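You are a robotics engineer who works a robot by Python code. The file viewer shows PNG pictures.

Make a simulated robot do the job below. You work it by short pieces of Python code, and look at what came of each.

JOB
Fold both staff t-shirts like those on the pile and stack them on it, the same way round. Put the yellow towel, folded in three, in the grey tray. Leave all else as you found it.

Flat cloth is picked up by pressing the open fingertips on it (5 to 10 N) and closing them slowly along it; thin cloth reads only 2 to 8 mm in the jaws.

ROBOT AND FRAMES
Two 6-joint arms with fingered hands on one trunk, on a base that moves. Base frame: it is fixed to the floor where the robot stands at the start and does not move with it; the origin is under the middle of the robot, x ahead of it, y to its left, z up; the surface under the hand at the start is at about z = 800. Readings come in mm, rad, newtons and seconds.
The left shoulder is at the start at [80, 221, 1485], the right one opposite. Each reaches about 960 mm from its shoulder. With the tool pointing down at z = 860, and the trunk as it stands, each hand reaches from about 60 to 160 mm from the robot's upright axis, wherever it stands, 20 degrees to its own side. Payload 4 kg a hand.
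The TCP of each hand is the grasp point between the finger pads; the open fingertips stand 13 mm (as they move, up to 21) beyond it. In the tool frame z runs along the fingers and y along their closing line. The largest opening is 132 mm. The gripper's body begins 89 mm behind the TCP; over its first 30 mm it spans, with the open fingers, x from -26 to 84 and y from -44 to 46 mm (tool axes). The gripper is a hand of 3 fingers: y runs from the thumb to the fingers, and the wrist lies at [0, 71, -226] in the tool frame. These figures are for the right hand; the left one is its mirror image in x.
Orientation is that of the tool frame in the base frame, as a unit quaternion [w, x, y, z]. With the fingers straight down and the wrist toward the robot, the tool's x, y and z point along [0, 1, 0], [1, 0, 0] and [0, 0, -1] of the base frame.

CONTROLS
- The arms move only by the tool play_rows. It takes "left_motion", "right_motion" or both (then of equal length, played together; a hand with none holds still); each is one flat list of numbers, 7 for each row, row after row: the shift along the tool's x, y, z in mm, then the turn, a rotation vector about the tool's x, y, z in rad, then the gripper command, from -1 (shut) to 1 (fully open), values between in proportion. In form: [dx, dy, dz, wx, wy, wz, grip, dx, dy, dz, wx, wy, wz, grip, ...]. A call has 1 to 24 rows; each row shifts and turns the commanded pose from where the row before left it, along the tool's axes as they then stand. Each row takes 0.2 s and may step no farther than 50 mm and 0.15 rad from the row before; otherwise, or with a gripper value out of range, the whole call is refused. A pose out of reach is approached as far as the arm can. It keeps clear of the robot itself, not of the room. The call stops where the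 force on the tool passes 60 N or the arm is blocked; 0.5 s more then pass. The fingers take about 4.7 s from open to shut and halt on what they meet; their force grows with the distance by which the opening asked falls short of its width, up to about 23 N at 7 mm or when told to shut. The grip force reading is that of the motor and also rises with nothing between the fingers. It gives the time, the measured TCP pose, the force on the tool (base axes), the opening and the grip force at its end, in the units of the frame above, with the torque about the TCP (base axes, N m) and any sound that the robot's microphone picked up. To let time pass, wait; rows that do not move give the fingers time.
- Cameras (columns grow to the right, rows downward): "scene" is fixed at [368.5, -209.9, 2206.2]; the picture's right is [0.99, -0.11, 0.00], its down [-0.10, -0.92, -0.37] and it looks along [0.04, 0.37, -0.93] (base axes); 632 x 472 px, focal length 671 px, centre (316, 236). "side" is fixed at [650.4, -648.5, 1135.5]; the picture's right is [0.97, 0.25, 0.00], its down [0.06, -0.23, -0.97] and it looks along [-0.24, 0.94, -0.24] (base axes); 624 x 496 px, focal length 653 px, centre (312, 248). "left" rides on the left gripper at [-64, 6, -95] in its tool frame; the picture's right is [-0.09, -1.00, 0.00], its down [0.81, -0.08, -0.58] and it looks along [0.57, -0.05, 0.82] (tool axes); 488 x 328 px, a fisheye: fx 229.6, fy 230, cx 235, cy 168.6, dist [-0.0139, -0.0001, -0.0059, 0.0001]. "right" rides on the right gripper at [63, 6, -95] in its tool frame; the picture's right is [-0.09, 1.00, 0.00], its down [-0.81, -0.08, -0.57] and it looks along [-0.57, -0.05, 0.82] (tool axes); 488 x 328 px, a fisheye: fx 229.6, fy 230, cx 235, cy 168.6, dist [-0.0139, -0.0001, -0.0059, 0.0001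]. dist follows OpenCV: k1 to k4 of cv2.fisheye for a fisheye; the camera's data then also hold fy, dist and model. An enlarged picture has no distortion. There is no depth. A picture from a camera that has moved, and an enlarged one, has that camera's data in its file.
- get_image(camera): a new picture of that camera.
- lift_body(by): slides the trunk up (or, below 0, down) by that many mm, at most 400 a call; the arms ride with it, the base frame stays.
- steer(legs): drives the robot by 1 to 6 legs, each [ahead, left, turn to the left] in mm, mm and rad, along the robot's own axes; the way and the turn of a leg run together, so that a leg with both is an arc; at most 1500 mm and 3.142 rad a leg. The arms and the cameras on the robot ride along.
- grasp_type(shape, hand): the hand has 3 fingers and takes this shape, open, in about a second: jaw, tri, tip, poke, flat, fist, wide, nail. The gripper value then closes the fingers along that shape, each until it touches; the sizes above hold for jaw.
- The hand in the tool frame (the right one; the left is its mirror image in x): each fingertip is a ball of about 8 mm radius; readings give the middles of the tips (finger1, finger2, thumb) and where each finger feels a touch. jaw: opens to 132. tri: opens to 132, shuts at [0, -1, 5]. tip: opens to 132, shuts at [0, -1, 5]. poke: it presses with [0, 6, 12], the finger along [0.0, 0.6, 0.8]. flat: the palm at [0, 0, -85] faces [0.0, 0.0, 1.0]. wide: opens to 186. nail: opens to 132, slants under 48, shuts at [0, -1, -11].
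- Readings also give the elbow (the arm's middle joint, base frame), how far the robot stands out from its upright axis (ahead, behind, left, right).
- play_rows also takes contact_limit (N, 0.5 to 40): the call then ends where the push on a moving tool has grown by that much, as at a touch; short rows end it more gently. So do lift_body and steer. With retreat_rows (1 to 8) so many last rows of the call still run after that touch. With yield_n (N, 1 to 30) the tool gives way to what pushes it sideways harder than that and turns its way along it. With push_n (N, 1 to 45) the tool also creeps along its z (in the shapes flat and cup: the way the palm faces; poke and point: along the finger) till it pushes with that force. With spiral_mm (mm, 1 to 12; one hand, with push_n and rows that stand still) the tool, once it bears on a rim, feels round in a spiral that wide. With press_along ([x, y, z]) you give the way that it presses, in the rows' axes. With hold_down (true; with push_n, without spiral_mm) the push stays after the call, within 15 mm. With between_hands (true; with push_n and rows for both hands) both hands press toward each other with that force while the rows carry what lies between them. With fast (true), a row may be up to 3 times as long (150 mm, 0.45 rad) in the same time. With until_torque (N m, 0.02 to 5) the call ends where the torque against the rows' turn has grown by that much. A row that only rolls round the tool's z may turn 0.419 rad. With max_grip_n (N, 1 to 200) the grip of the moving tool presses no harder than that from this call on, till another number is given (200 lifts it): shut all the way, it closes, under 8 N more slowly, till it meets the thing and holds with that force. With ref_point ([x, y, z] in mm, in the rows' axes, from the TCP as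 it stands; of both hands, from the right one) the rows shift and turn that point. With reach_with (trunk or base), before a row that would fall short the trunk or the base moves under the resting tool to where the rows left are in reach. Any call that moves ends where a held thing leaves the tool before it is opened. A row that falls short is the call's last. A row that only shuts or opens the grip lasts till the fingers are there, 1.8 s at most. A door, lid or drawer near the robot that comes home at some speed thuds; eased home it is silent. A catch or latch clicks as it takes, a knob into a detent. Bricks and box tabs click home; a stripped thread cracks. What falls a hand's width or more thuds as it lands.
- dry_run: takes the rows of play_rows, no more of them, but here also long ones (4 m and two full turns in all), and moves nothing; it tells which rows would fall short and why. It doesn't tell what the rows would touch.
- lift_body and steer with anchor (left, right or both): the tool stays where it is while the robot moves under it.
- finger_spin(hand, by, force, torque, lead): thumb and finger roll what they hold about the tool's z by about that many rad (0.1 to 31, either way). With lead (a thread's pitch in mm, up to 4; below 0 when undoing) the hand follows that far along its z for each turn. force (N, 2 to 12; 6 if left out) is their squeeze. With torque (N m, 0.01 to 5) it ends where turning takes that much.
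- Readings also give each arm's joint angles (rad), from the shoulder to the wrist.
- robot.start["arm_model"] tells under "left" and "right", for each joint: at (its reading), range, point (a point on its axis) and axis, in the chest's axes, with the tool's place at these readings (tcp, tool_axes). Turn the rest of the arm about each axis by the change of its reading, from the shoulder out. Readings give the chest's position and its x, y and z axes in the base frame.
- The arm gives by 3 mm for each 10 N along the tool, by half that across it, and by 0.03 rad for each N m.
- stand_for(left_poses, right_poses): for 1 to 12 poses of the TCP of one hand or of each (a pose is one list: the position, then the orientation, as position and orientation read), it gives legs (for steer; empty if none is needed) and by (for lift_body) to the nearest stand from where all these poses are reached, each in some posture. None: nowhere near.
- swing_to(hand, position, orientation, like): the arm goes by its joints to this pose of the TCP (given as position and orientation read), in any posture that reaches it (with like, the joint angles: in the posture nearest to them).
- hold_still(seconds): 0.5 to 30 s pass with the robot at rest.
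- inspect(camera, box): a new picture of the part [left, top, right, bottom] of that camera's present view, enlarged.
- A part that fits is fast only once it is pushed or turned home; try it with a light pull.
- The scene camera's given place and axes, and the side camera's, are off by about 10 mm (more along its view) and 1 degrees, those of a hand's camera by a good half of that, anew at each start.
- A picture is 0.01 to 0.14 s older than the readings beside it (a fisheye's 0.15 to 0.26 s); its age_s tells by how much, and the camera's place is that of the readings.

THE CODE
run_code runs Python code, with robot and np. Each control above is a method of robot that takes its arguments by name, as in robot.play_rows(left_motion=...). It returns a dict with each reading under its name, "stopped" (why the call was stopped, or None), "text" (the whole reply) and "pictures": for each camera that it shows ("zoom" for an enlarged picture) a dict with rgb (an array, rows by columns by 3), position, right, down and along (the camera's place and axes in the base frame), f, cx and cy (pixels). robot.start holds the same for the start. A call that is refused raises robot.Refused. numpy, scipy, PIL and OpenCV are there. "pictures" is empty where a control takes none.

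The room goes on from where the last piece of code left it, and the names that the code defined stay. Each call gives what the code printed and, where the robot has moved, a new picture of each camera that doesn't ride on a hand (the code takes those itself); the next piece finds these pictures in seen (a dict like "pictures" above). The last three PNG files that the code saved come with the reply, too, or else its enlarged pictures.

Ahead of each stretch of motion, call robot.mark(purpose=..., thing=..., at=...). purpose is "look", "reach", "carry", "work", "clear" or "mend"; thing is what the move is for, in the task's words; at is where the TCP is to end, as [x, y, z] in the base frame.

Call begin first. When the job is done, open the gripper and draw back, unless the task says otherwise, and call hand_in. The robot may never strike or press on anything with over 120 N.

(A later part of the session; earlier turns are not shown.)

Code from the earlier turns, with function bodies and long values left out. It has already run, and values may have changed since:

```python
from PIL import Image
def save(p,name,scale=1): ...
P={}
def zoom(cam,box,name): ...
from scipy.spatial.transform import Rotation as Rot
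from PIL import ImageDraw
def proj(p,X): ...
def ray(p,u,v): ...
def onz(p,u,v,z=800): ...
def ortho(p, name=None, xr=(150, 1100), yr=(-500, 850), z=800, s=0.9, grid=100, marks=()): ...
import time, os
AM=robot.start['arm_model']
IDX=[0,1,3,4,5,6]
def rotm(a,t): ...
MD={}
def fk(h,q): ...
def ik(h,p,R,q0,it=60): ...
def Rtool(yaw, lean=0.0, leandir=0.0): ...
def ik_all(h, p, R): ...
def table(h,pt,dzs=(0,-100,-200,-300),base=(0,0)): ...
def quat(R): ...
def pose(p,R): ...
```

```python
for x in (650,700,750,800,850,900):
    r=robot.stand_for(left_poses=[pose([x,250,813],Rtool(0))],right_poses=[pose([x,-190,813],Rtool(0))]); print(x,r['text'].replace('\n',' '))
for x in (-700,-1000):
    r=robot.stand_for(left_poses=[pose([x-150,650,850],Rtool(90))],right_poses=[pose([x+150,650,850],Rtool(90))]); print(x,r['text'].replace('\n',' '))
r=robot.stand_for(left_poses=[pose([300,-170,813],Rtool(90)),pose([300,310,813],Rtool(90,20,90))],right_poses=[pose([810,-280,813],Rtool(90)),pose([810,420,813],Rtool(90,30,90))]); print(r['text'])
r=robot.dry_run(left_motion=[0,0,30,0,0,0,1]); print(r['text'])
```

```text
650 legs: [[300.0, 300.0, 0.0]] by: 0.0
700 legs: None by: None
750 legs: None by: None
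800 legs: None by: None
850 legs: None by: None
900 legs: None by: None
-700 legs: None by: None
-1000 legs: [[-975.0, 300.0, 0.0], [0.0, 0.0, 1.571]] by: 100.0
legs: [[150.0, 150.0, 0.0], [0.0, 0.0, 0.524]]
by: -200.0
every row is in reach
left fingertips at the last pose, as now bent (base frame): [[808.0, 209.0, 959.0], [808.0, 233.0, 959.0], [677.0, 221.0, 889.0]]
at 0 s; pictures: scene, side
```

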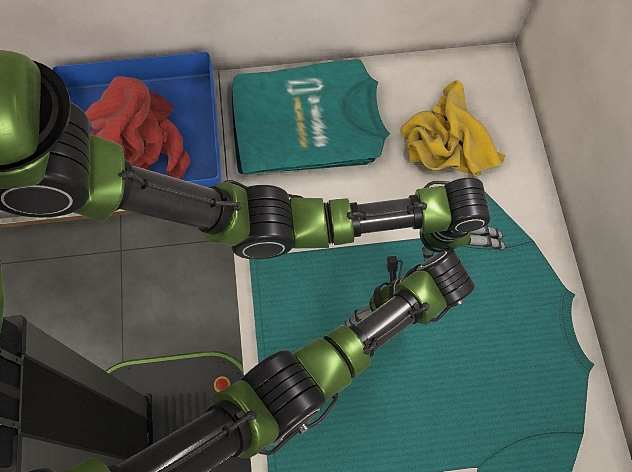

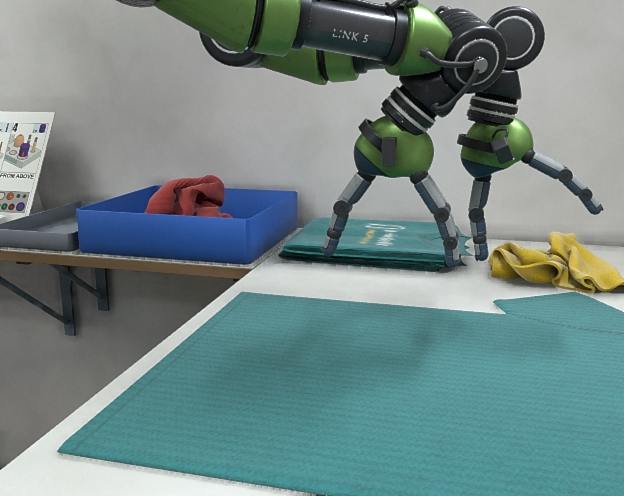

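```python
def Rz(a): return rotm([0,0,1],a)
def segd(p1,q1,p2,q2):
    d1=q1-p1; d2=q2-p2; r=p1-p2; a=d1@d1; e=d2@d2; f=d2@r
    if a<1e-9 and e<1e-9: return np.linalg.norm(r)
    if a<1e-9: s=0; t=min(max(f/e,0),1)
    else:
        c=d1@r
        if e<1e-9: t=0; s=min(max(-c/a,0),1)
        else:
            b=d1@d2; den=a*e-b*b; s=min(max((b*f-c*e)/den,0),1) if den>1e-9 else 0
            t=(b*s+f)/e
            if t<0: t=0; s=min(max(-c/a,0),1)
            elif t>1: t=1; s=min(max((b-c)/a,0),1)
    return np.linalg.norm(p1+d1*s-p2-d2*t)
def caps(h,q,stand,op=40):
    bx,by,hd,cz=stand; Rb=Rz(hd); c=np.array([bx,by,cz])+Rb@np.array([2.6,1.5,0])
    p,R,pts,axs=fk(h,q); pts=pts@Rb.T+c; p=Rb@p+c; R=Rb@R; axs=axs@Rb.T
    sx=1 if h=='right' else -1
    T=lambda v:p+R@np.array(v,float)
    return [(pts[1],pts[2],58),(pts[2],pts[4],48),(pts[4]-axs[4]*25,pts[4]+axs[4]*25,48),(pts[4],T([0,0,-135]),45),
            (T([0,25,-90]),T([0,op/2+8,0]),22),(T([0,-25,-90]),T([0,-op/2-8,0]),14),(T([63*sx,6,-100]),T([30*sx,6,-120]),22)]
def armdist(A,B): return min(segd(a[0],a[1],b[0],b[1])-a[2]-b[2] for a in A for b in B)
WALLX,WALLY=1000,820
def roomdist(A):
    d=1e9
    for i,(a,b,r) in enumerate(A):
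        for v in (a,b):
            d=min(d,WALLX-v[0]-r,WALLY-v[1]-r)
            if i<4: d=min(d,v[2]-r-800)
    return d
def torsodist(A,stand):
    bx,by,hd,cz=stand; Rb=Rz(hd); c=np.array([bx,by,cz])
    T=[(c+Rb@[-20,-70,-60],c+Rb@[-20,70,-60],125),(c+Rb@[-160,0,0],c+Rb@[-160,0,-1200],135)]
    return armdist(A[1:],T)
def ikw(h,p,R,stand):
    bx,by,hd,cz=stand; Rb=Rz(hd); c=np.array([bx,by,cz])+Rb@np.array([2.6,1.5,0])
    return ik_all(h,Rb.T@(np.asarray(p,float)-c),Rb.T@R)
def track(h,poses,stand,q0=None,sign=-1):
    qs=[]; mg=9
    for p,R in poses:
        so=ikw(h,p,R,stand)
        if q0 is None: so=[s for s in so if np.sign(s[0][4])==sign]
        if not so: return None,-1
        q,m=so[0] if q0 is None else min(so,key=lambda s:np.abs(s[0]-q0).max())
        if q0 is not None and np.abs(q-q0).max()>1.3: return None,-1
        q0=q; qs.append(q); mg=min(mg,m,(q[2]-0.3))
    return qs,mg
def arc(a,b,n=5,k=0.75):
    a=np.array(a,float); b=np.array(b,float); r=np.linalg.norm((b-a)[:2])/2
    return [a+(b-a)*(1-np.cos(t))/2+np.array([0,0,k*r*np.sin(t)]) for t in np.linspace(0,np.pi,n)]
FL=dict(hem=arc([300,295,815],[300,115,825]),slv=arc([812,410,815],[812,0,825]))
FR=dict(hem=arc([300,-150,815],[300,20,825]),slv=arc([812,-270,815],[812,135,825]))
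def standok(s):
    bx,by,hd,cz=s
    cs=np.array([[-65,115,0],[-65,-115,0],[-260,115,0],[-260,-115,0]])@Rz(hd).T+[bx,by,0]
    return cs[:,0].max()<225 and cs[:,1].max()<430
def evalfold(F,s,hs,yaws):
    hh='left' if hs=='right' else 'right'; best=None
    S=[(y,)+track(hs,[(p,Rtool(y)) for p in F['slv']],s) for y in yaws[1]]; S=[v for v in S if v[2]>0.05]
    if not S: return None
    H=[(y,)+track(hh,[(p,Rtool(y)) for p in F['hem']],s) for y in yaws[0]]; H=[v for v in H if v[2]>0.05]
    for a in S:
        for b in H:
            d=1e9
            for qa,qb in list(zip(a[1],b[1]))[::2]:
                A=caps(hs,qa,s);B=caps(hh,qb,s); d=min(d,armdist(A,B),roomdist(A),torsodist(A,s),torsodist(B,s))
            sc=min(a[2],b[2],d/200)
            if best is None or sc>best[0]: best=(round(sc,2),hs,b[0],a[0],round(a[2],2),round(b[2],2),round(d))
    return best
t0=time.time(); res=[]
for hd in range(-60,61,20):
  for bx in (100,160,220,270):
    for by in (-150,-50,50,150,250):
      for cz in (1485,1400,1320,1240):
        s=(bx,by,np.radians(hd),cz)
        if not standok(s): continue
        hs='right' if hd>0 else 'left'
        a=evalfold(FL,s,hs,((90,-90),(90,-90,120,-60))); b=evalfold(FR,s,hs,((90,-90),(90,-90,60,-120)))
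        if a or b: res.append(((bx,by,hd,cz),a,b))
print(time.time()-t0)
for k in (1,2):
    for r in sorted([r for r in res if r[k]],key=lambda r:-r[k][0])[:8]: print(r)
    print()
for r in sorted([r for r in res if r[1] and r[2]],key=lambda r:-min(r[1][0],r[2][0]))[:8]: print(r)
```

```text
2.1427154541015625
((100, 150, -20, 1400), (np.float64(0.37), 'left', -90, 120, np.float64(0.42), np.float64(0.37), 90), None)
((160, 150, -20, 1485), (np.float64(0.37), 'left', -90, 120, np.float64(0.46), np.float64(0.38), 74), None)
((100, 150, -40, 1485), (np.float64(0.35), 'left', -90, 120, np.float64(0.48), np.float64(0.37), 70), None)
((100, 150, -40, 1400), (np.float64(0.29), 'left', -90, 120, np.float64(0.29), np.float64(0.37), 61), None)
((160, 150, -20, 1400), (np.float64(0.28), 'left', -90, 120, np.float64(0.34), np.float64(0.28), 73), None)
((160, 50, -20, 1485), (np.float64(0.26), 'left', -90, 120, np.float64(0.43), np.float64(0.28), 53), None)
((100, 50, -20, 1400), (np.float64(0.24), 'left', -90, 120, np.float64(0.35), np.float64(0.36), 48), None)
((160, 250, 40, 1485), (np.float64(0.24), 'right', 90, 120, np.float64(0.29), np.float64(0.26), 49), None)

((100, -50, 40, 1485), None, (np.float64(0.43), 'right', 90, -120, np.float64(0.51), np.float64(0.45), 87))
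((160, -150, 40, 1485), None, (np.float64(0.36), 'right', 90, -120, np.float64(0.36), np.float64(0.44), 103))
((100, -50, 20, 1400), None, (np.float64(0.34), 'right', 90, -120, np.float64(0.36), np.float64(0.34), 105))
((100, 50, 20, 1400), None, (np.float64(0.34), 'right', 90, -120, np.float64(0.37), np.float64(0.41), 68))
((100, -50, 40, 1400), None, (np.float64(0.33), 'right', 90, -120, np.float64(0.33), np.float64(0.41), 78))
((160, -50, 40, 1485), None, (np.float64(0.32), 'right', 90, -120, np.float64(0.46), np.float64(0.33), 63))
((100, -150, 60, 1485), None, (np.float64(0.32), 'right', 90, -120, np.float64(0.52), np.float64(0.32), 100))
((160, 50, 20, 1485), None, (np.float64(0.31), 'right', 90, -120, np.float64(0.47), np.float64(0.32), 61))

((100, 150, 40, 1400), (np.float64(0.1), 'right', 90, -90, np.float64(0.1), np.float64(0.28), 103), (np.float64(0.1), 'right', 90, -120, np.float64(0.19), np.float64(0.16), 21))
((220, 50, -20, 1400), (np.float64(0.08), 'left', -90, 120, np.float64(0.18), np.float64(0.08), 20), (np.float64(0.09), 'left', -90, 90, np.float64(0.16), np.float64(0.09), 20))
((160, -50, -20, 1400), (np.float64(0.07), 'left', -90, 120, np.float64(0.19), np.float64(0.18), 15), (np.float64(0.13), 'left', -90, 90, np.float64(0.13), np.float64(0.24), 91))
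((100, -50, -40, 1400), (np.float64(0.06), 'left', -90, -90, np.float64(0.06), np.float64(0.12), 13), (np.float64(0.08), 'left', -90, -120, np.float64(0.08), np.float64(0.37), 59))
((160, 50, -40, 1400), (np.float64(0.06), 'left', -90, 120, np.float64(0.14), np.float64(0.11), 12), (np.float64(0.13), 'left', -90, 90, np.float64(0.13), np.float64(0.17), 103))
((160, 250, 20, 1400), (np.float64(0.15), 'right', 90, 120, np.float64(0.15), np.float64(0.29), 57), (np.float64(0.06), 'right', 90, 90, np.float64(0.06), np.float64(0.17), 32))
((220, 150, 20, 1400), (np.float64(0.12), 'right', 90, -90, np.float64(0.12), np.float64(0.12), 42), (np.float64(0.06), 'right', 90, -120, np.float64(0.13), np.float64(0.06), 14))
((220, -50, -20, 1485), (np.float64(0.05), 'left', -90, 120, np.float64(0.28), np.float64(0.09), 10), (np.float64(0.16), 'left', -90, 90, np.float64(0.25), np.float64(0.29), 32))
at 0 s; pictures: none, as the robot has not moved
```

```python
from scipy.interpolate import CubicSpline, PchipInterpolator
from scipy.spatial.transform import RotationSpline, Slerp
ST=dict(robot.start)
def upd(r):
    for k,v in r.items():
        if k not in('pictures','text'): ST[k]=v
    return r
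def cur(h):
    q=ST[h+'_orientation']; return np.array(ST[h+'_position'],float),Rot.from_quat([q[1],q[2],q[3],q[0]]).as_matrix()
def curq(h): return np.array(ST[h+'_joint angles'],float)[IDX]
def stand():
    b=ST['robot x, y, heading']; return (b[0],b[1],b[2],ST['chest position'][2])
def tips(h):
    p,R=cur(h); return p+np.array(ST[h+'_fingertips'])@R.T
def overlay(p,pts,name,scale=2,rad=8):
    im=Image.fromarray(np.asarray(p['rgb']).astype(np.uint8)); im=im.resize((im.width*scale,im.height*scale),Image.LANCZOS); d=ImageDraw.Draw(im)
    for X in pts:
        u,v=(proj(p,X)+.5)*scale; r=scale*p['f']*rad/np.linalg.norm(X-p['position'])
        d.ellipse([u-r,v-r,u+r,v+r],outline=(255,0,255))
    im.save(name)
allt=np.vstack([tips('left'),tips('right')])
z=zoom('scene',[330,190,530,340],'z1.png'); overlay(z,allt,'z1.png')
z=zoom('side',[310,160,624,290],'z2.png'); overlay(z,allt,'z2.png')
overlay(P['left'],tips('left'),'a.png'); overlay(P['right'],tips('right'),'b.png')
im=Image.new('RGB',(976,1312)); im.paste(Image.open('a.png'),(0,0)); im.paste(Image.open('b.png'),(0,656)); im.save('z3.png')
os.remove('a.png'); os.remove('b.png')
```

```text
at 0 s; pictures: z1.png, z2.png, z3.png
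```

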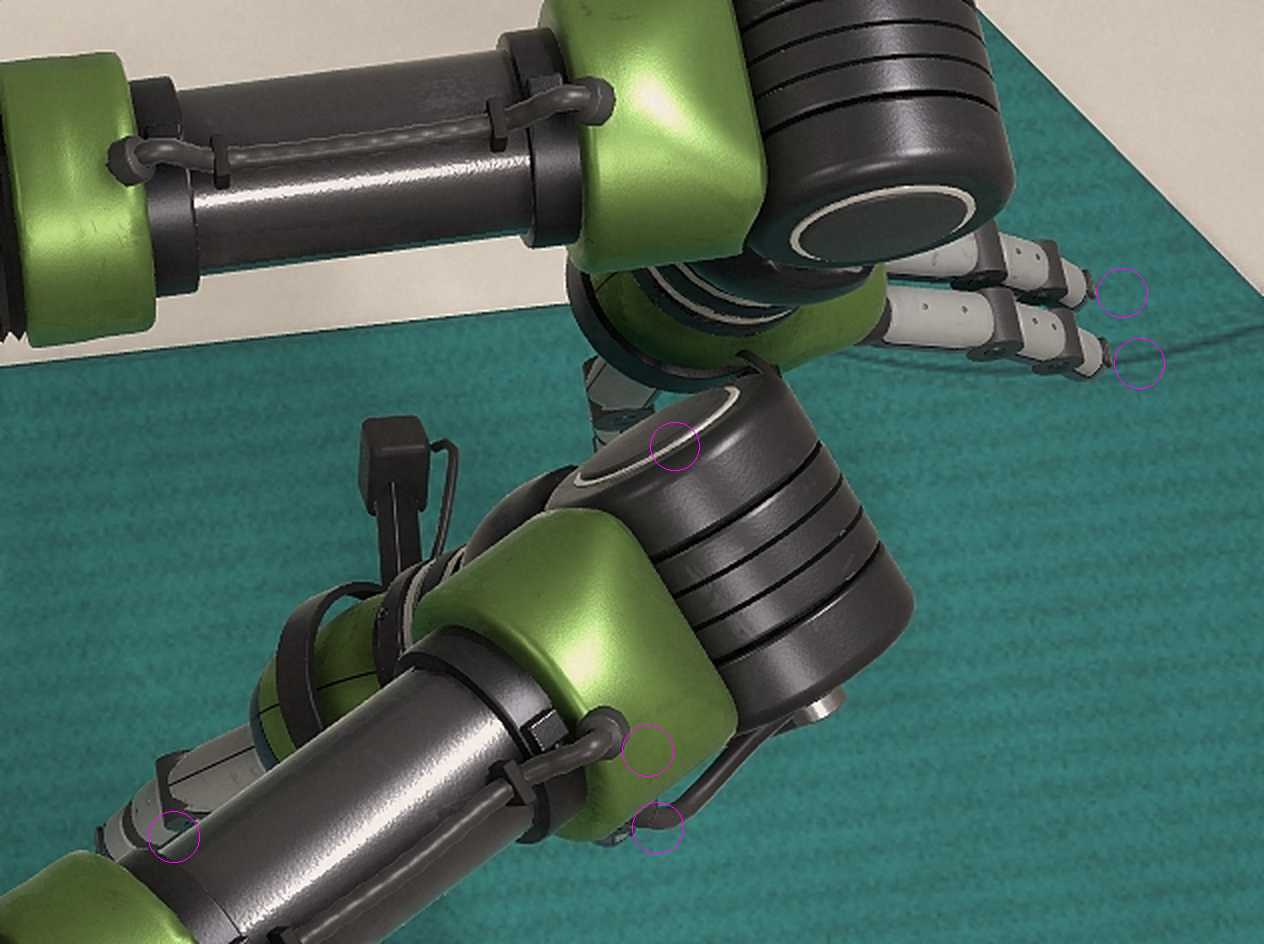

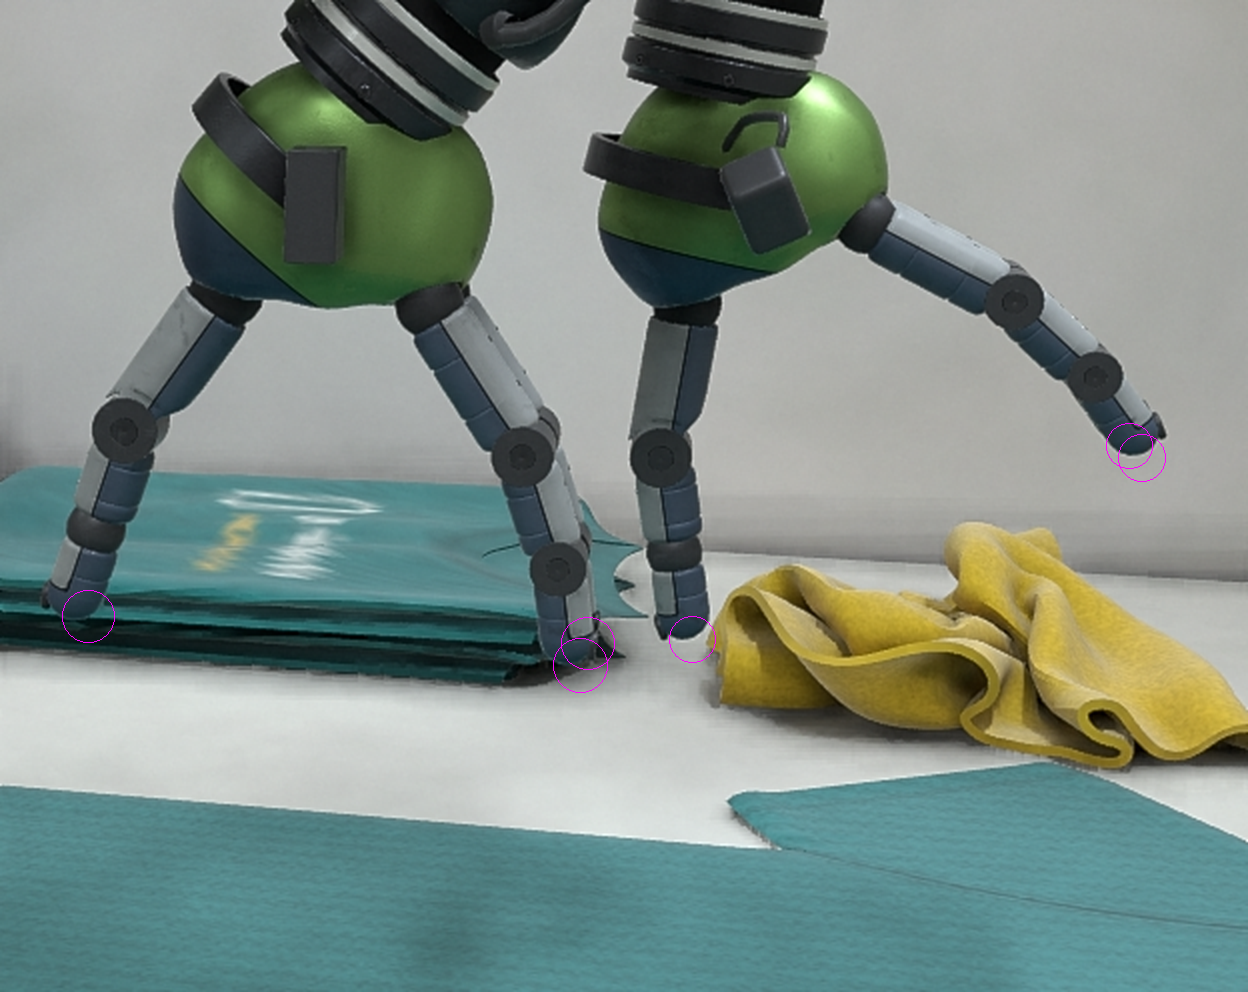

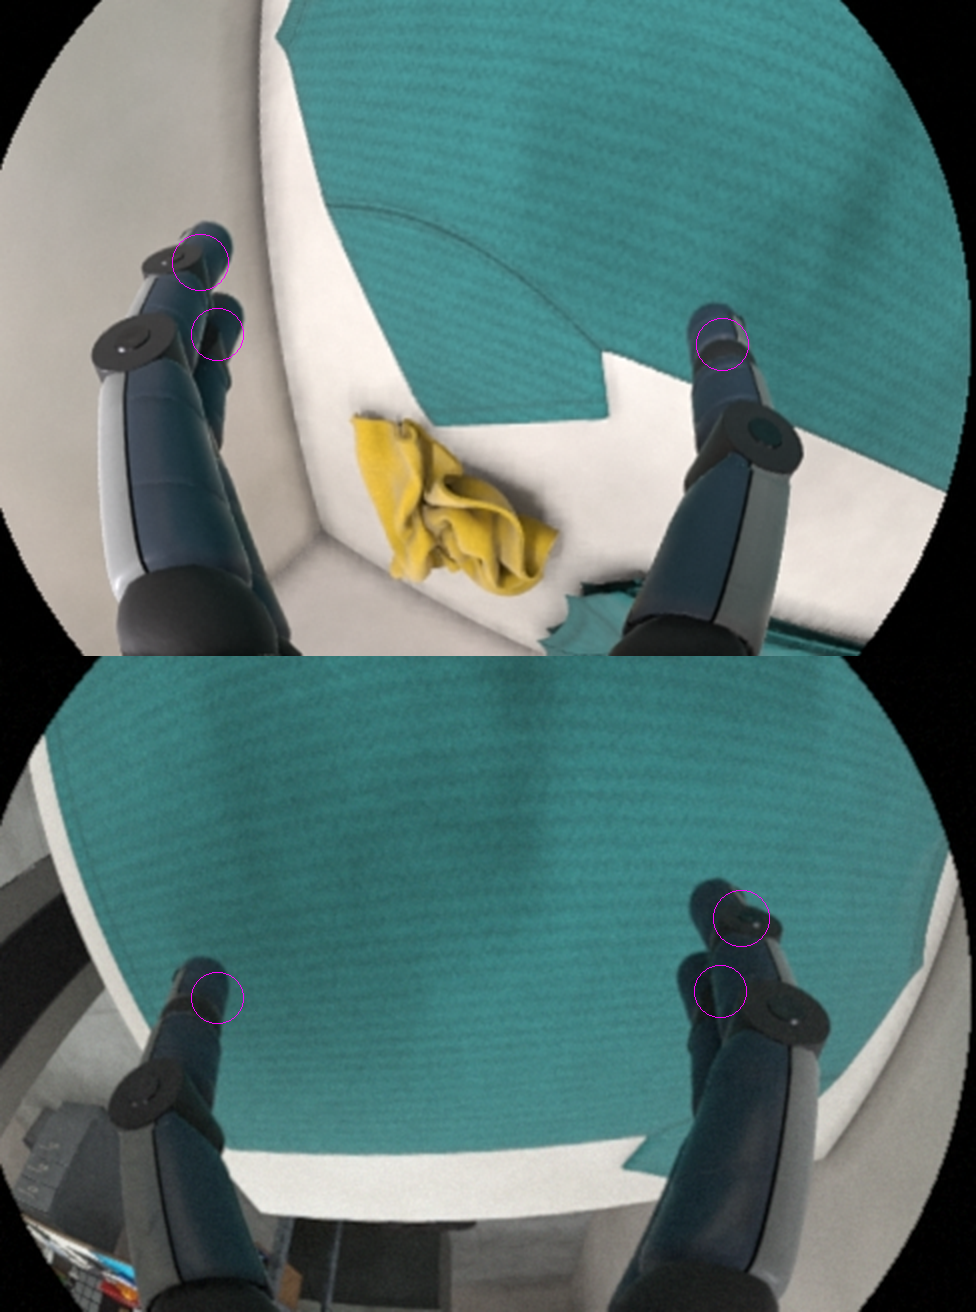

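```python
GR={'left':132.,'right':132.}
def gcmd(w): return float(np.clip(2*w/132-1,-1,1))
def mkpath(ways,step=38,rstep=0.13,n=None,ease=True,pchip=False):
    """ways: {hand:[(p,R,w),...]} same count each; returns {hand:[(p,R,w) per row]}"""
    W={h:[(cur(h)[0],cur(h)[1],GR[h])]+[(np.array(p,float),R,w) for p,R,w in v] for h,v in ways.items()}
    m=len(next(iter(W.values())))
    seg=[max(max(np.linalg.norm(v[i+1][0]-v[i][0])/step,Rot.from_matrix(v[i][1].T@v[i+1][1]).magnitude()/rstep,0.3) for v in W.values()) for i in range(m-1)]
    t=np.r_[0,np.cumsum(seg)]; F={}
    for h,v in W.items():
        pts=np.array([a[0] for a in v])
        F[h]=((PchipInterpolator(t,pts) if pchip else CubicSpline(t,pts,bc_type='natural')),Slerp(t,Rot.from_matrix(np.array([a[1] for a in v]))),np.array([a[2] for a in v],float))
    N=n or max(int(np.ceil(t[-1]+(1.5 if ease else 0))),1)
    while True:
        wts=np.ones(N)
        if ease and N>=4: wts[0]=wts[-1]=0.45; wts[1]=min(wts[1],.85); wts[-2]=min(wts[-2],.85)
        ts=np.minimum(np.cumsum(wts)/wts.sum()*t[-1],t[-1])
        out={h:[(f[0](x),f[1](x).as_matrix(),float(np.interp(x,t,f[2]))) for x in ts] for h,f in F.items()}
        ok=True
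        for h in out:
            a=np.array(torows(h,out[h])).reshape(-1,7)
            if np.linalg.norm(a[:,:3],axis=1).max()>49 or np.linalg.norm(a[:,3:6],axis=1).max()>0.148: ok=False
        if ok: return out
        N+=1
def torows(h,path,start=None):
    p0,R0=start or cur(h); rows=[]
    for p,R,w in path:
        rows+=[float(v) for v in R0.T@(p-p0)]+[float(v) for v in Rot.from_matrix(R0.T@R).as_rotvec()]+[gcmd(w)]
        p0,R0=p,R
    return rows
def check(path,s=None,q0=None,verbose=True):
    s=s or stand(); Q={}; N=len(next(iter(path.values()))); ok=True
    for h in ('left','right'):
        q=curq(h) if q0 is None else q0[h]
        if h not in path: Q[h]=[q]*N; continue
        Q[h]=[]; mg=9; jump=0; bad=[]
        for i,(p,R,w) in enumerate(path[h]):
            so=ikw(h,p,R,s)
            if so:
                qq,m=min(so,key=lambda a:np.abs(a[0]-q).max()); j=np.abs(qq-q).max()
                if j>1.2: bad.append(i)
                else: q=qq; mg=min(mg,m); jump=max(jump,j)
            else: bad.append(i)
            Q[h].append(q)
        if bad: ok=False
        if verbose: print(h,'rows',N,'margin %.2f jump %.2f'%(mg,jump),'bad',bad,'q',np.round(q,2))
    D=[]
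    for i in range(N):
        A,B=[caps(h,Q[h][i],s,path[h][i][2] if h in path else GR[h]) for h in ('left','right')]
        D.append((armdist(A,B),min(roomdist(A),roomdist(B)),min(torsodist(A,s),torsodist(B,s))))
    D=np.array(D)
    if verbose: print('clear arm/room/torso',np.round(D.min(0)),'at',D.argmin(0))
    return ok,Q,D.min(0)
def dry(path):
    N=len(next(iter(path.values()))); k=int(np.ceil(N/24))
    sub={h:[v[i] for i in list(range(k-1,N-1,k))+[N-1]] for h,v in path.items()}
    r=robot.dry_run(**{h+'_motion':torows(h,v) for h,v in sub.items()}); print('dry:',r['text'].split('\nleft fingertips')[0].split('\nright fingertips')[0])
def brief():
    for h in ('left','right'):
        print(h,ST[h+'_position'],'F',ST[h+'_force'],'w',ST[h+'_gripper_width'],'gf',ST[h+'_gripper_force'],'tipz',np.round(tips(h)[:,2]-8,1))
    print('t',ST['time_s'],'stand',np.round(stand(),3),'stopped',ST['stopped'])
def play(path,quiet=False,**kw):
    N=len(next(iter(path.values()))); k=int(np.ceil(N/24)); cuts=np.linspace(0,N,k+1).round().astype(int)
    for a,b in zip(cuts[:-1],cuts[1:]):
        r=upd(robot.play_rows(**{h+'_motion':torows(h,v[a:b]) for h,v in path.items()},**kw))
        for h,v in path.items(): GR[h]=v[b-1][2]
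        if r['stopped']: print('STOPPED',r['stopped']); break
    if not quiet: brief()
    return r
def tostart(p,R,s,s0=None):
    # pose now that becomes (p,R) once the robot stands at s
    s0=s0 or stand(); Q=Rz(s0[2]-s[2])
    return Q@(np.array(p,float)-[s[0],s[1],s[3]])+[s0[0],s0[1],s0[3]],Q@R
S1=(100,150,np.radians(-20),1400)
pl,Rl=tostart([822,412,875],Rtool(120),S1); pr,Rr=tostart([318,296,875],Rtool(-90),S1)
print(pl,pr)
path=mkpath({'left':[(pl,Rl,30)],'right':[(pr,Rr,30)]})
check(path); dry(path)
```

```text
[591.44879466 493.03801013 959.5       ] [157.51805041 211.65551388 959.5       ]
left rows 21 margin 0.14 jump 0.10 bad [] q [ 0.61  0.5   1.21  0.67 -1.51  1.87]
right rows 21 margin 0.03 jump 0.78 bad [0, 1, 2, 3, 4, 5, 6] q [-1.3   0.01  1.88  0.4  -1.32  2.54]
clear arm/room/torso [  8. 189. 106.] at [ 0  0 20]
dry: right hand would fall short: row 1, 2, 3, 4, 5, 6, 7, 8, 9, 10, 11, 12, 13, 14, 15, 16, 17, 18, 19, 20, 21 (row 1: joint 5 at its end (1 is at the shoulder); short by 8.0 mm and 0.017 rad; another posture of the arm reaches the last pose; with reach_with the robot looks for a place from which the rows are in reach)
at 0 s; pictures: scene, side
```

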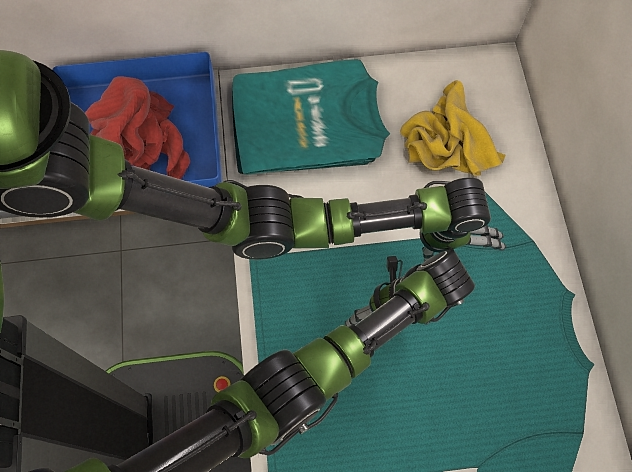

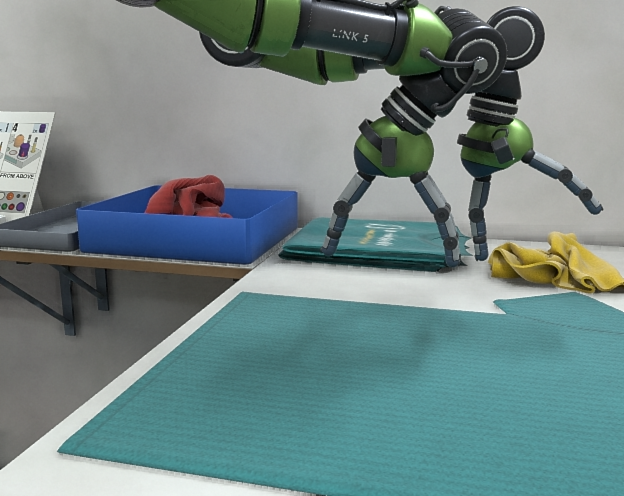

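```python
def fkw(h,q,s=None):
    bx,by,hd,cz=s or stand(); Rb=Rz(hd); c=np.array([bx,by,cz])+Rb@np.array([2.6,1.5,0])
    p,R,_,_=fk(h,q); return Rb@p+c,Rb@R
def pickq(h,p,R,s=None,sign=-1):
    so=[a for a in ikw(h,p,R,s or stand()) if np.sign(a[0][4])==sign]
    return so[0][0]
def jways(h,p,R,w,k=6,bump=0,q0=None,w0=None,p0=None,sign=-1,straight=0.0):
    q0=curq(h) if q0 is None else q0; q1=pickq(h,p,R,sign=sign); out=[]; w0=GR[h] if w0 is None else w0
    pa=fkw(h,q0)[0]
    for t in np.arange(1,k+1)/k:
        pp,RR=fkw(h,q0+(q1-q0)*t)
        pp=pp*(1-straight)+straight*(pa+(np.array(p)-pa)*t)
        if t==1: pp,RR=np.array(p,float),R
        out.append((pp+[0,0,bump*np.sin(np.pi*t)],RR,w0+(w-w0)*t))
    return out
path=mkpath({'left':jways('left',pl,Rl,30),'right':jways('right',pr,Rr,30,straight=0.5)})
check(path); dry(path)
for h in path: print(np.round([a[0] for a in path[h]][::3]))
```

```text
left rows 21 margin 0.20 jump 0.10 bad [] q [ 0.61  0.5   1.21  0.67 -1.51  1.87]
right rows 21 margin 0.01 jump 0.40 bad [0, 1, 2] q [-1.3   0.01  1.88  0.4  -1.32  2.54]
clear arm/room/torso [  7. 186. 106.] at [10  0 20]
dry: right hand would fall short: row 1, 2 (row 1: joint 5 at its end (1 is at the shoulder); short by 5.0 mm and 0.017 rad; another posture of the arm reaches the last pose; with reach_with the robot looks for a place from which the rows are in reach)
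[[728. 231. 955.]
 [727. 290. 960.]
 [714. 349. 960.]
 [692. 400. 958.]
 [663. 440. 956.]
 [631. 469. 955.]
 [603. 487. 957.]]
[[551. 108. 943.]
 [506. 133. 939.]
 [452. 157. 935.]
 [392. 176. 935.]
 [327. 192. 937.]
 [259. 203. 943.]
 [188. 210. 954.]]
at 0 s; pictures: scene, side
```

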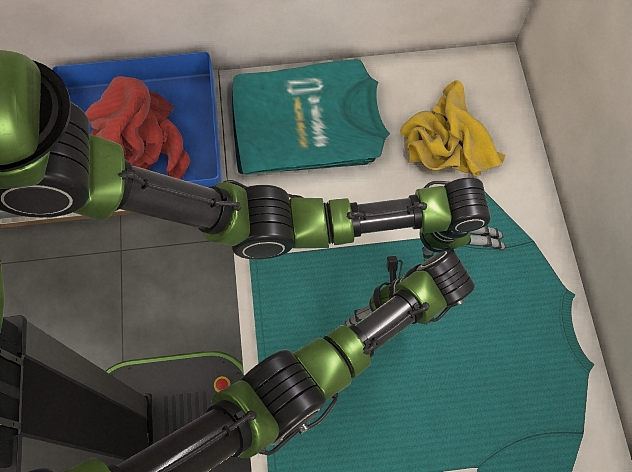

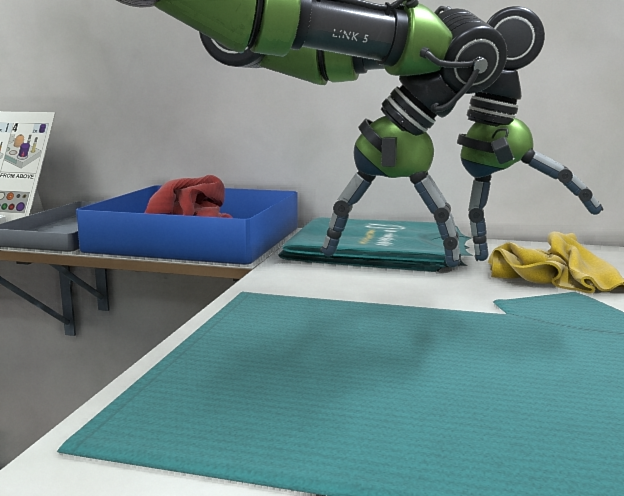

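```python
q0=curq('right'); q1=pickq('right',pr,Rr); ways=[]
for t in np.arange(1,7)/6:
    tt=np.array([t**1.7,t,t,t,min(1,t*1.8),t]); p,R=fkw('right',q0+(q1-q0)*tt)
    ways.append((p,R,132-102*t))
ways[-1]=(pr,Rr,30)
path=mkpath({'left':jways('left',pl,Rl,30),'right':ways})
ok,Q,D=check(path); dry(path); print(np.round([a[0] for a in path['right']][::3]))
if ok and D[0]>5:
    robot.mark(purpose='reach',thing='teal t-shirt, left sleeve and hem corner',at=[822,412,875])
    r=play(path); print(r['text'])
```

```text
left rows 22 margin 0.20 jump 0.09 bad [] q [ 0.61  0.5   1.21  0.67 -1.51  1.87]
right rows 22 margin 0.03 jump 0.10 bad [] q [-1.3   0.01  1.88  0.4  -1.32  2.54]
clear arm/room/torso [ 10. 186. 106.] at [ 0  0 21]
dry: every row is in reach
[[561. 105. 941.]
 [572. 114. 926.]
 [559. 140. 920.]
 [523. 180. 923.]
 [450. 212. 928.]
 [347. 227. 935.]
 [239. 223. 947.]
 [158. 212. 960.]]
left [590.0, 491.8, 961.6] F [0.0, -0.8, 0.2] w 30.7 gf 0.1 tipz [948.7 948.7 949.3]
right [155.7, 210.7, 960.7] F [0.1, 0.4, 0.3] w 29.9 gf 0.0 tipz [945.9 946.1 948.3]
t 6.0 stand [ 2.6000e+00 -1.0000e-01  0.0000e+00  1.4845e+03] stopped None
time_s: 6.0
left_position: [590.0, 491.8, 961.6]
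left_orientation: [0.0, -0.42, 0.907, 0.003]
left_force: [0.0, -0.8, 0.2]
left_ft_torque: [0.11, 0.02, 0.01]
left_gripper_width: 30.7
left_gripper_force: 0.1
left_shape: jaw
left_fingertips: [[-12.3, 22.0, 5.1], [12.2, 22.0, 5.0], [0.1, -24.9, 4.2]]
left_joint angles: [0.604, 0.487, 0.0, 1.248, 0.665, -1.529, 1.876]
left_elbow: [252.0, 340.0, 1171.0]
right_position: [155.7, 210.7, 960.7]
right_orientation: [0.002, 0.985, 0.174, 0.002]
right_force: [0.1, 0.4, 0.3]
right_ft_torque: [-0.05, 0.0, 0.0]
right_gripper_width: 29.9
right_gripper_force: 0.0
right_shape: jaw
right_fingertips: [[12.2, 22.9, 6.9], [-11.7, 23.7, 6.7], [0.3, -24.1, 4.3]]
right_joint angles: [-1.311, 0.009, 0.0, 1.899, 0.382, -1.325, 2.55]
right_elbow: [91.0, -181.0, 1110.0]
left joints allow a turn about the tool's z of: [1.047, -1.047]
right joints allow a turn about the tool's z of: [0.349, -1.222]
trunk travel left (down, up): [-737.0, 103.0]
robot x, y, heading: [2.6, -0.1, 0.0]
stands out: [650.0, 290.0, 600.0, 310.0]
chest position: [2.5, 2.2, 1484.5]
chest axes: [[1.0, 0.0, -0.0017], [0.0, 1.0, -0.0015], [0.0017, 0.0015, 1.0]]
at 6 s; pictures: scene, side
```

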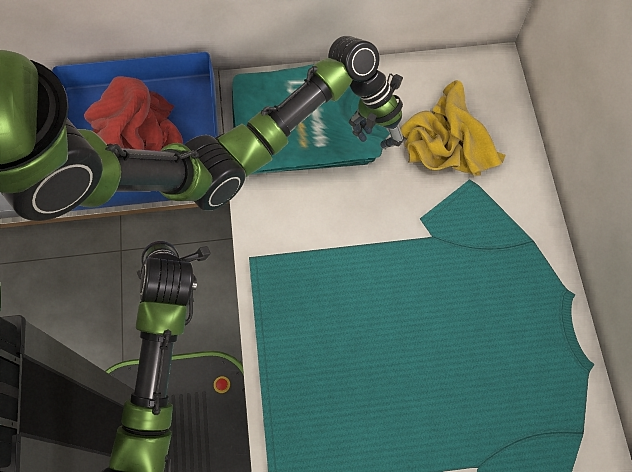

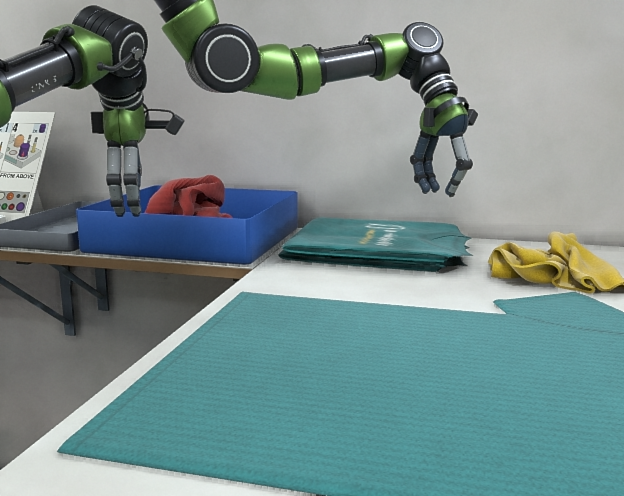

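```python
P0=dict(P)
def grab(*cs):
    for c in cs: P[c]=robot.get_image(camera=c)['pictures'][c]
grab('scene','side','left','right'); P1=dict(P); T1={h:tips(h) for h in ('left','right')}
T0={h:np.array(robot.start[h+'_position'])+np.array(robot.start[h+'_fingertips'])@Rot.from_quat(np.roll(robot.start[h+'_orientation'],-1)).as_matrix().T for h in ('left','right')}
def tile(names,out,cols=2):
    ims=[Image.open(n).copy() for n in names]
    for n in names: os.remove(n)
    w=max(i.width for i in ims); hh=max(i.height for i in ims); rows=int(np.ceil(len(ims)/cols))
    im=Image.new('RGB',(w*min(cols,len(ims)),hh*rows))
    for k,i in enumerate(ims): im.paste(i,((k%cols)*w,(k//cols)*hh))
    im.save(out)
def zp(cam,box): return robot.inspect(camera=cam,box=[int(v) for v in box])['pictures']['zoom']
Z1=dict(a=zp('scene',[330,80,436,160]),b=zp('side',[390,130,494,212]),c=zp('side',[70,150,174,232]),d=zp('side',[380,200,484,282]))
for k in Z1: overlay(Z1[k],np.vstack([T1['left'],T1['right']]),k+'.png',scale=1)
tile([k+'.png' for k in Z1],'z1.png')
overlay(P['left'],T1['left'],'a.png'); overlay(P['right'],T1['right'],'b.png'); tile(['a.png','b.png'],'z2.png',1)
save(P['scene'],'z3.png',2)
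```

```text
at 6 s; pictures: z1.png, z2.png, z3.png
```

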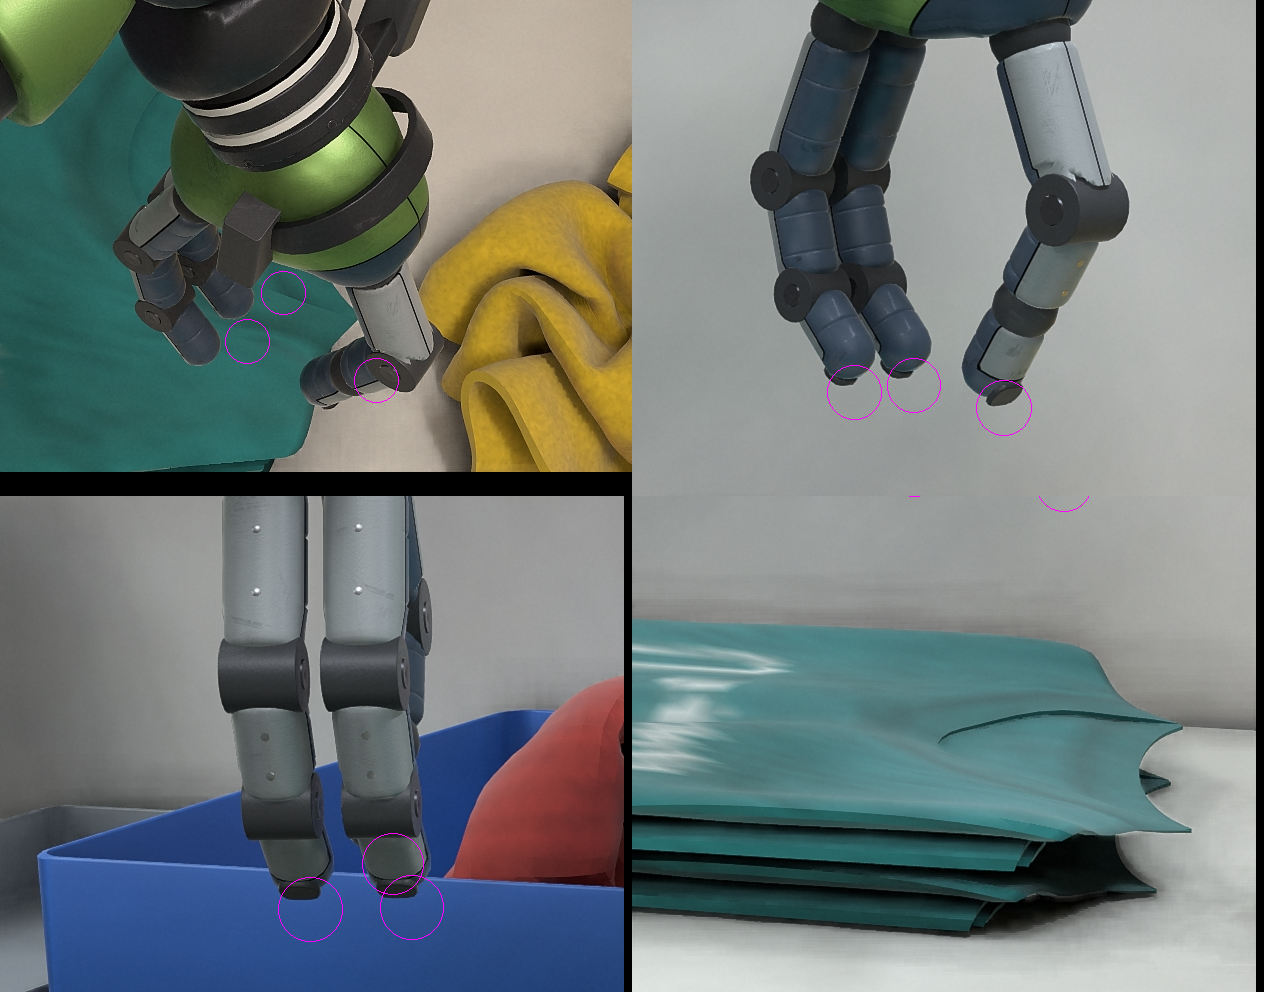

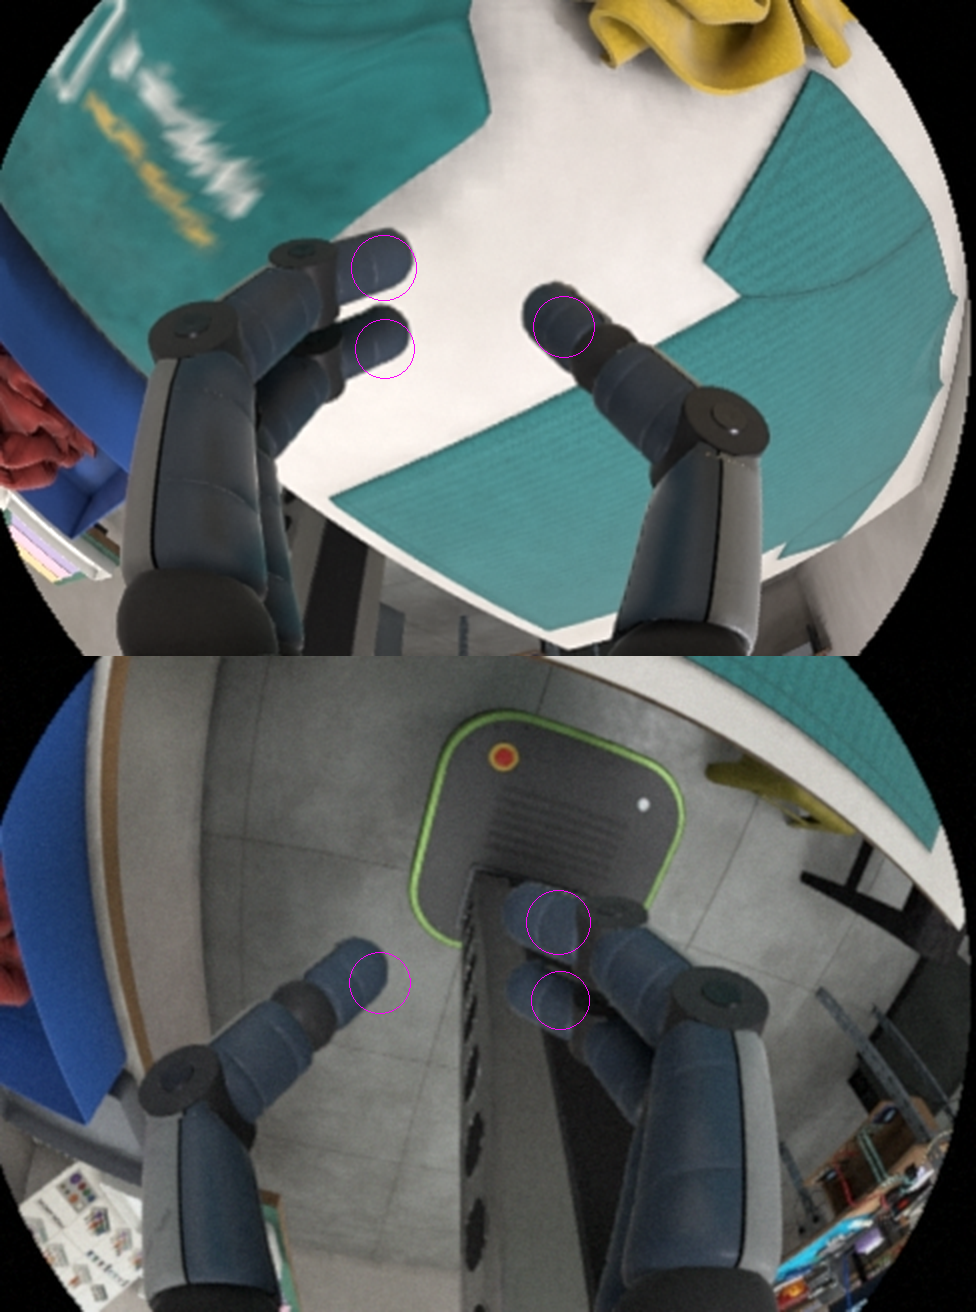

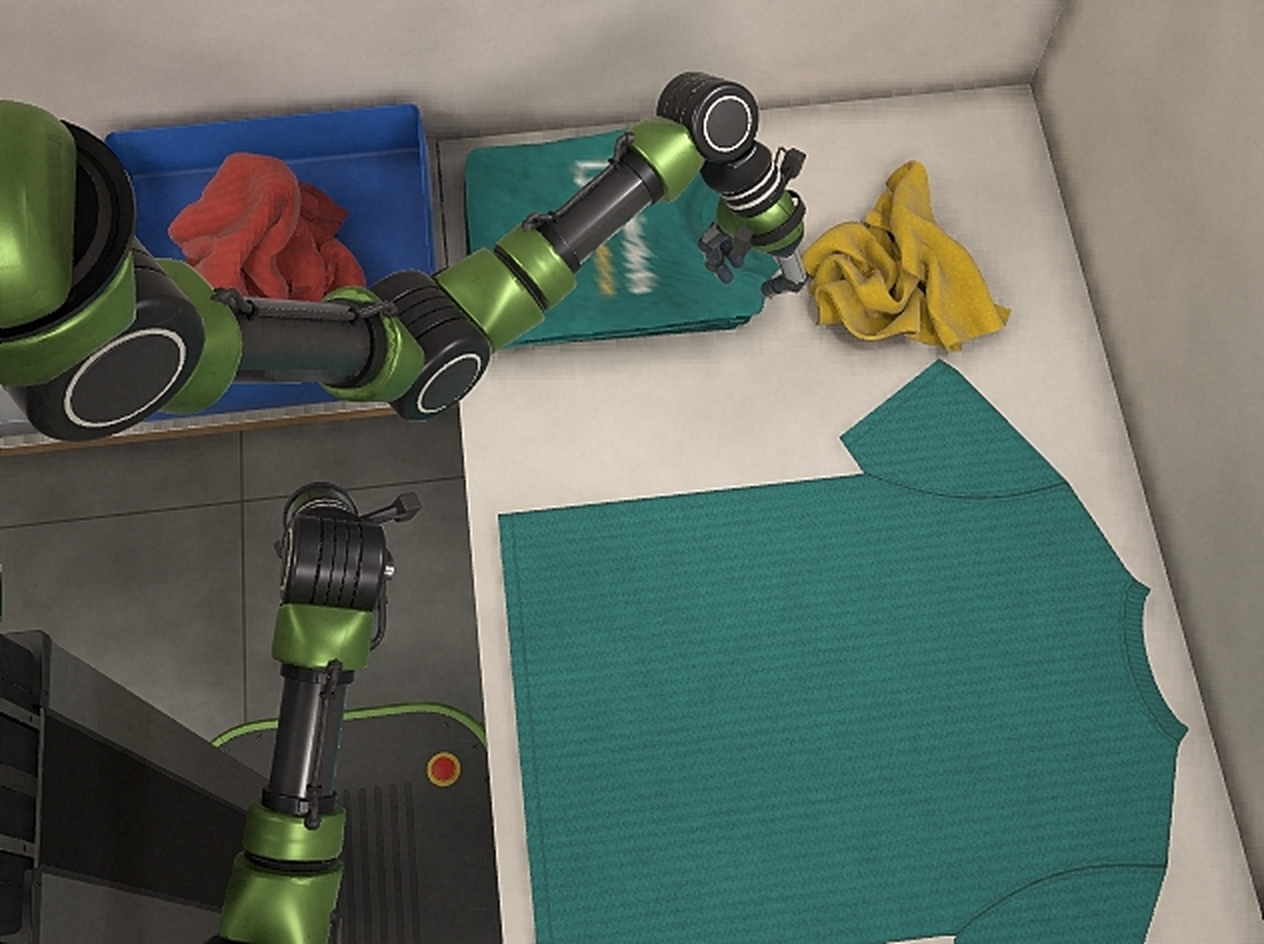

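```python
z1=zp('right',[330,20,480,170]); save(z1,'z1.png',2)
z2=zp('right',[180,0,380,170]); save(z2,'z2.png',2)
ortho(P['right'],'z3.png',xr=(-900,900),yr=(-1500,900),z=0,s=0.45,grid=200);
```

```text
at 6 s; pictures: z1.png, z2.png, z3.png
```

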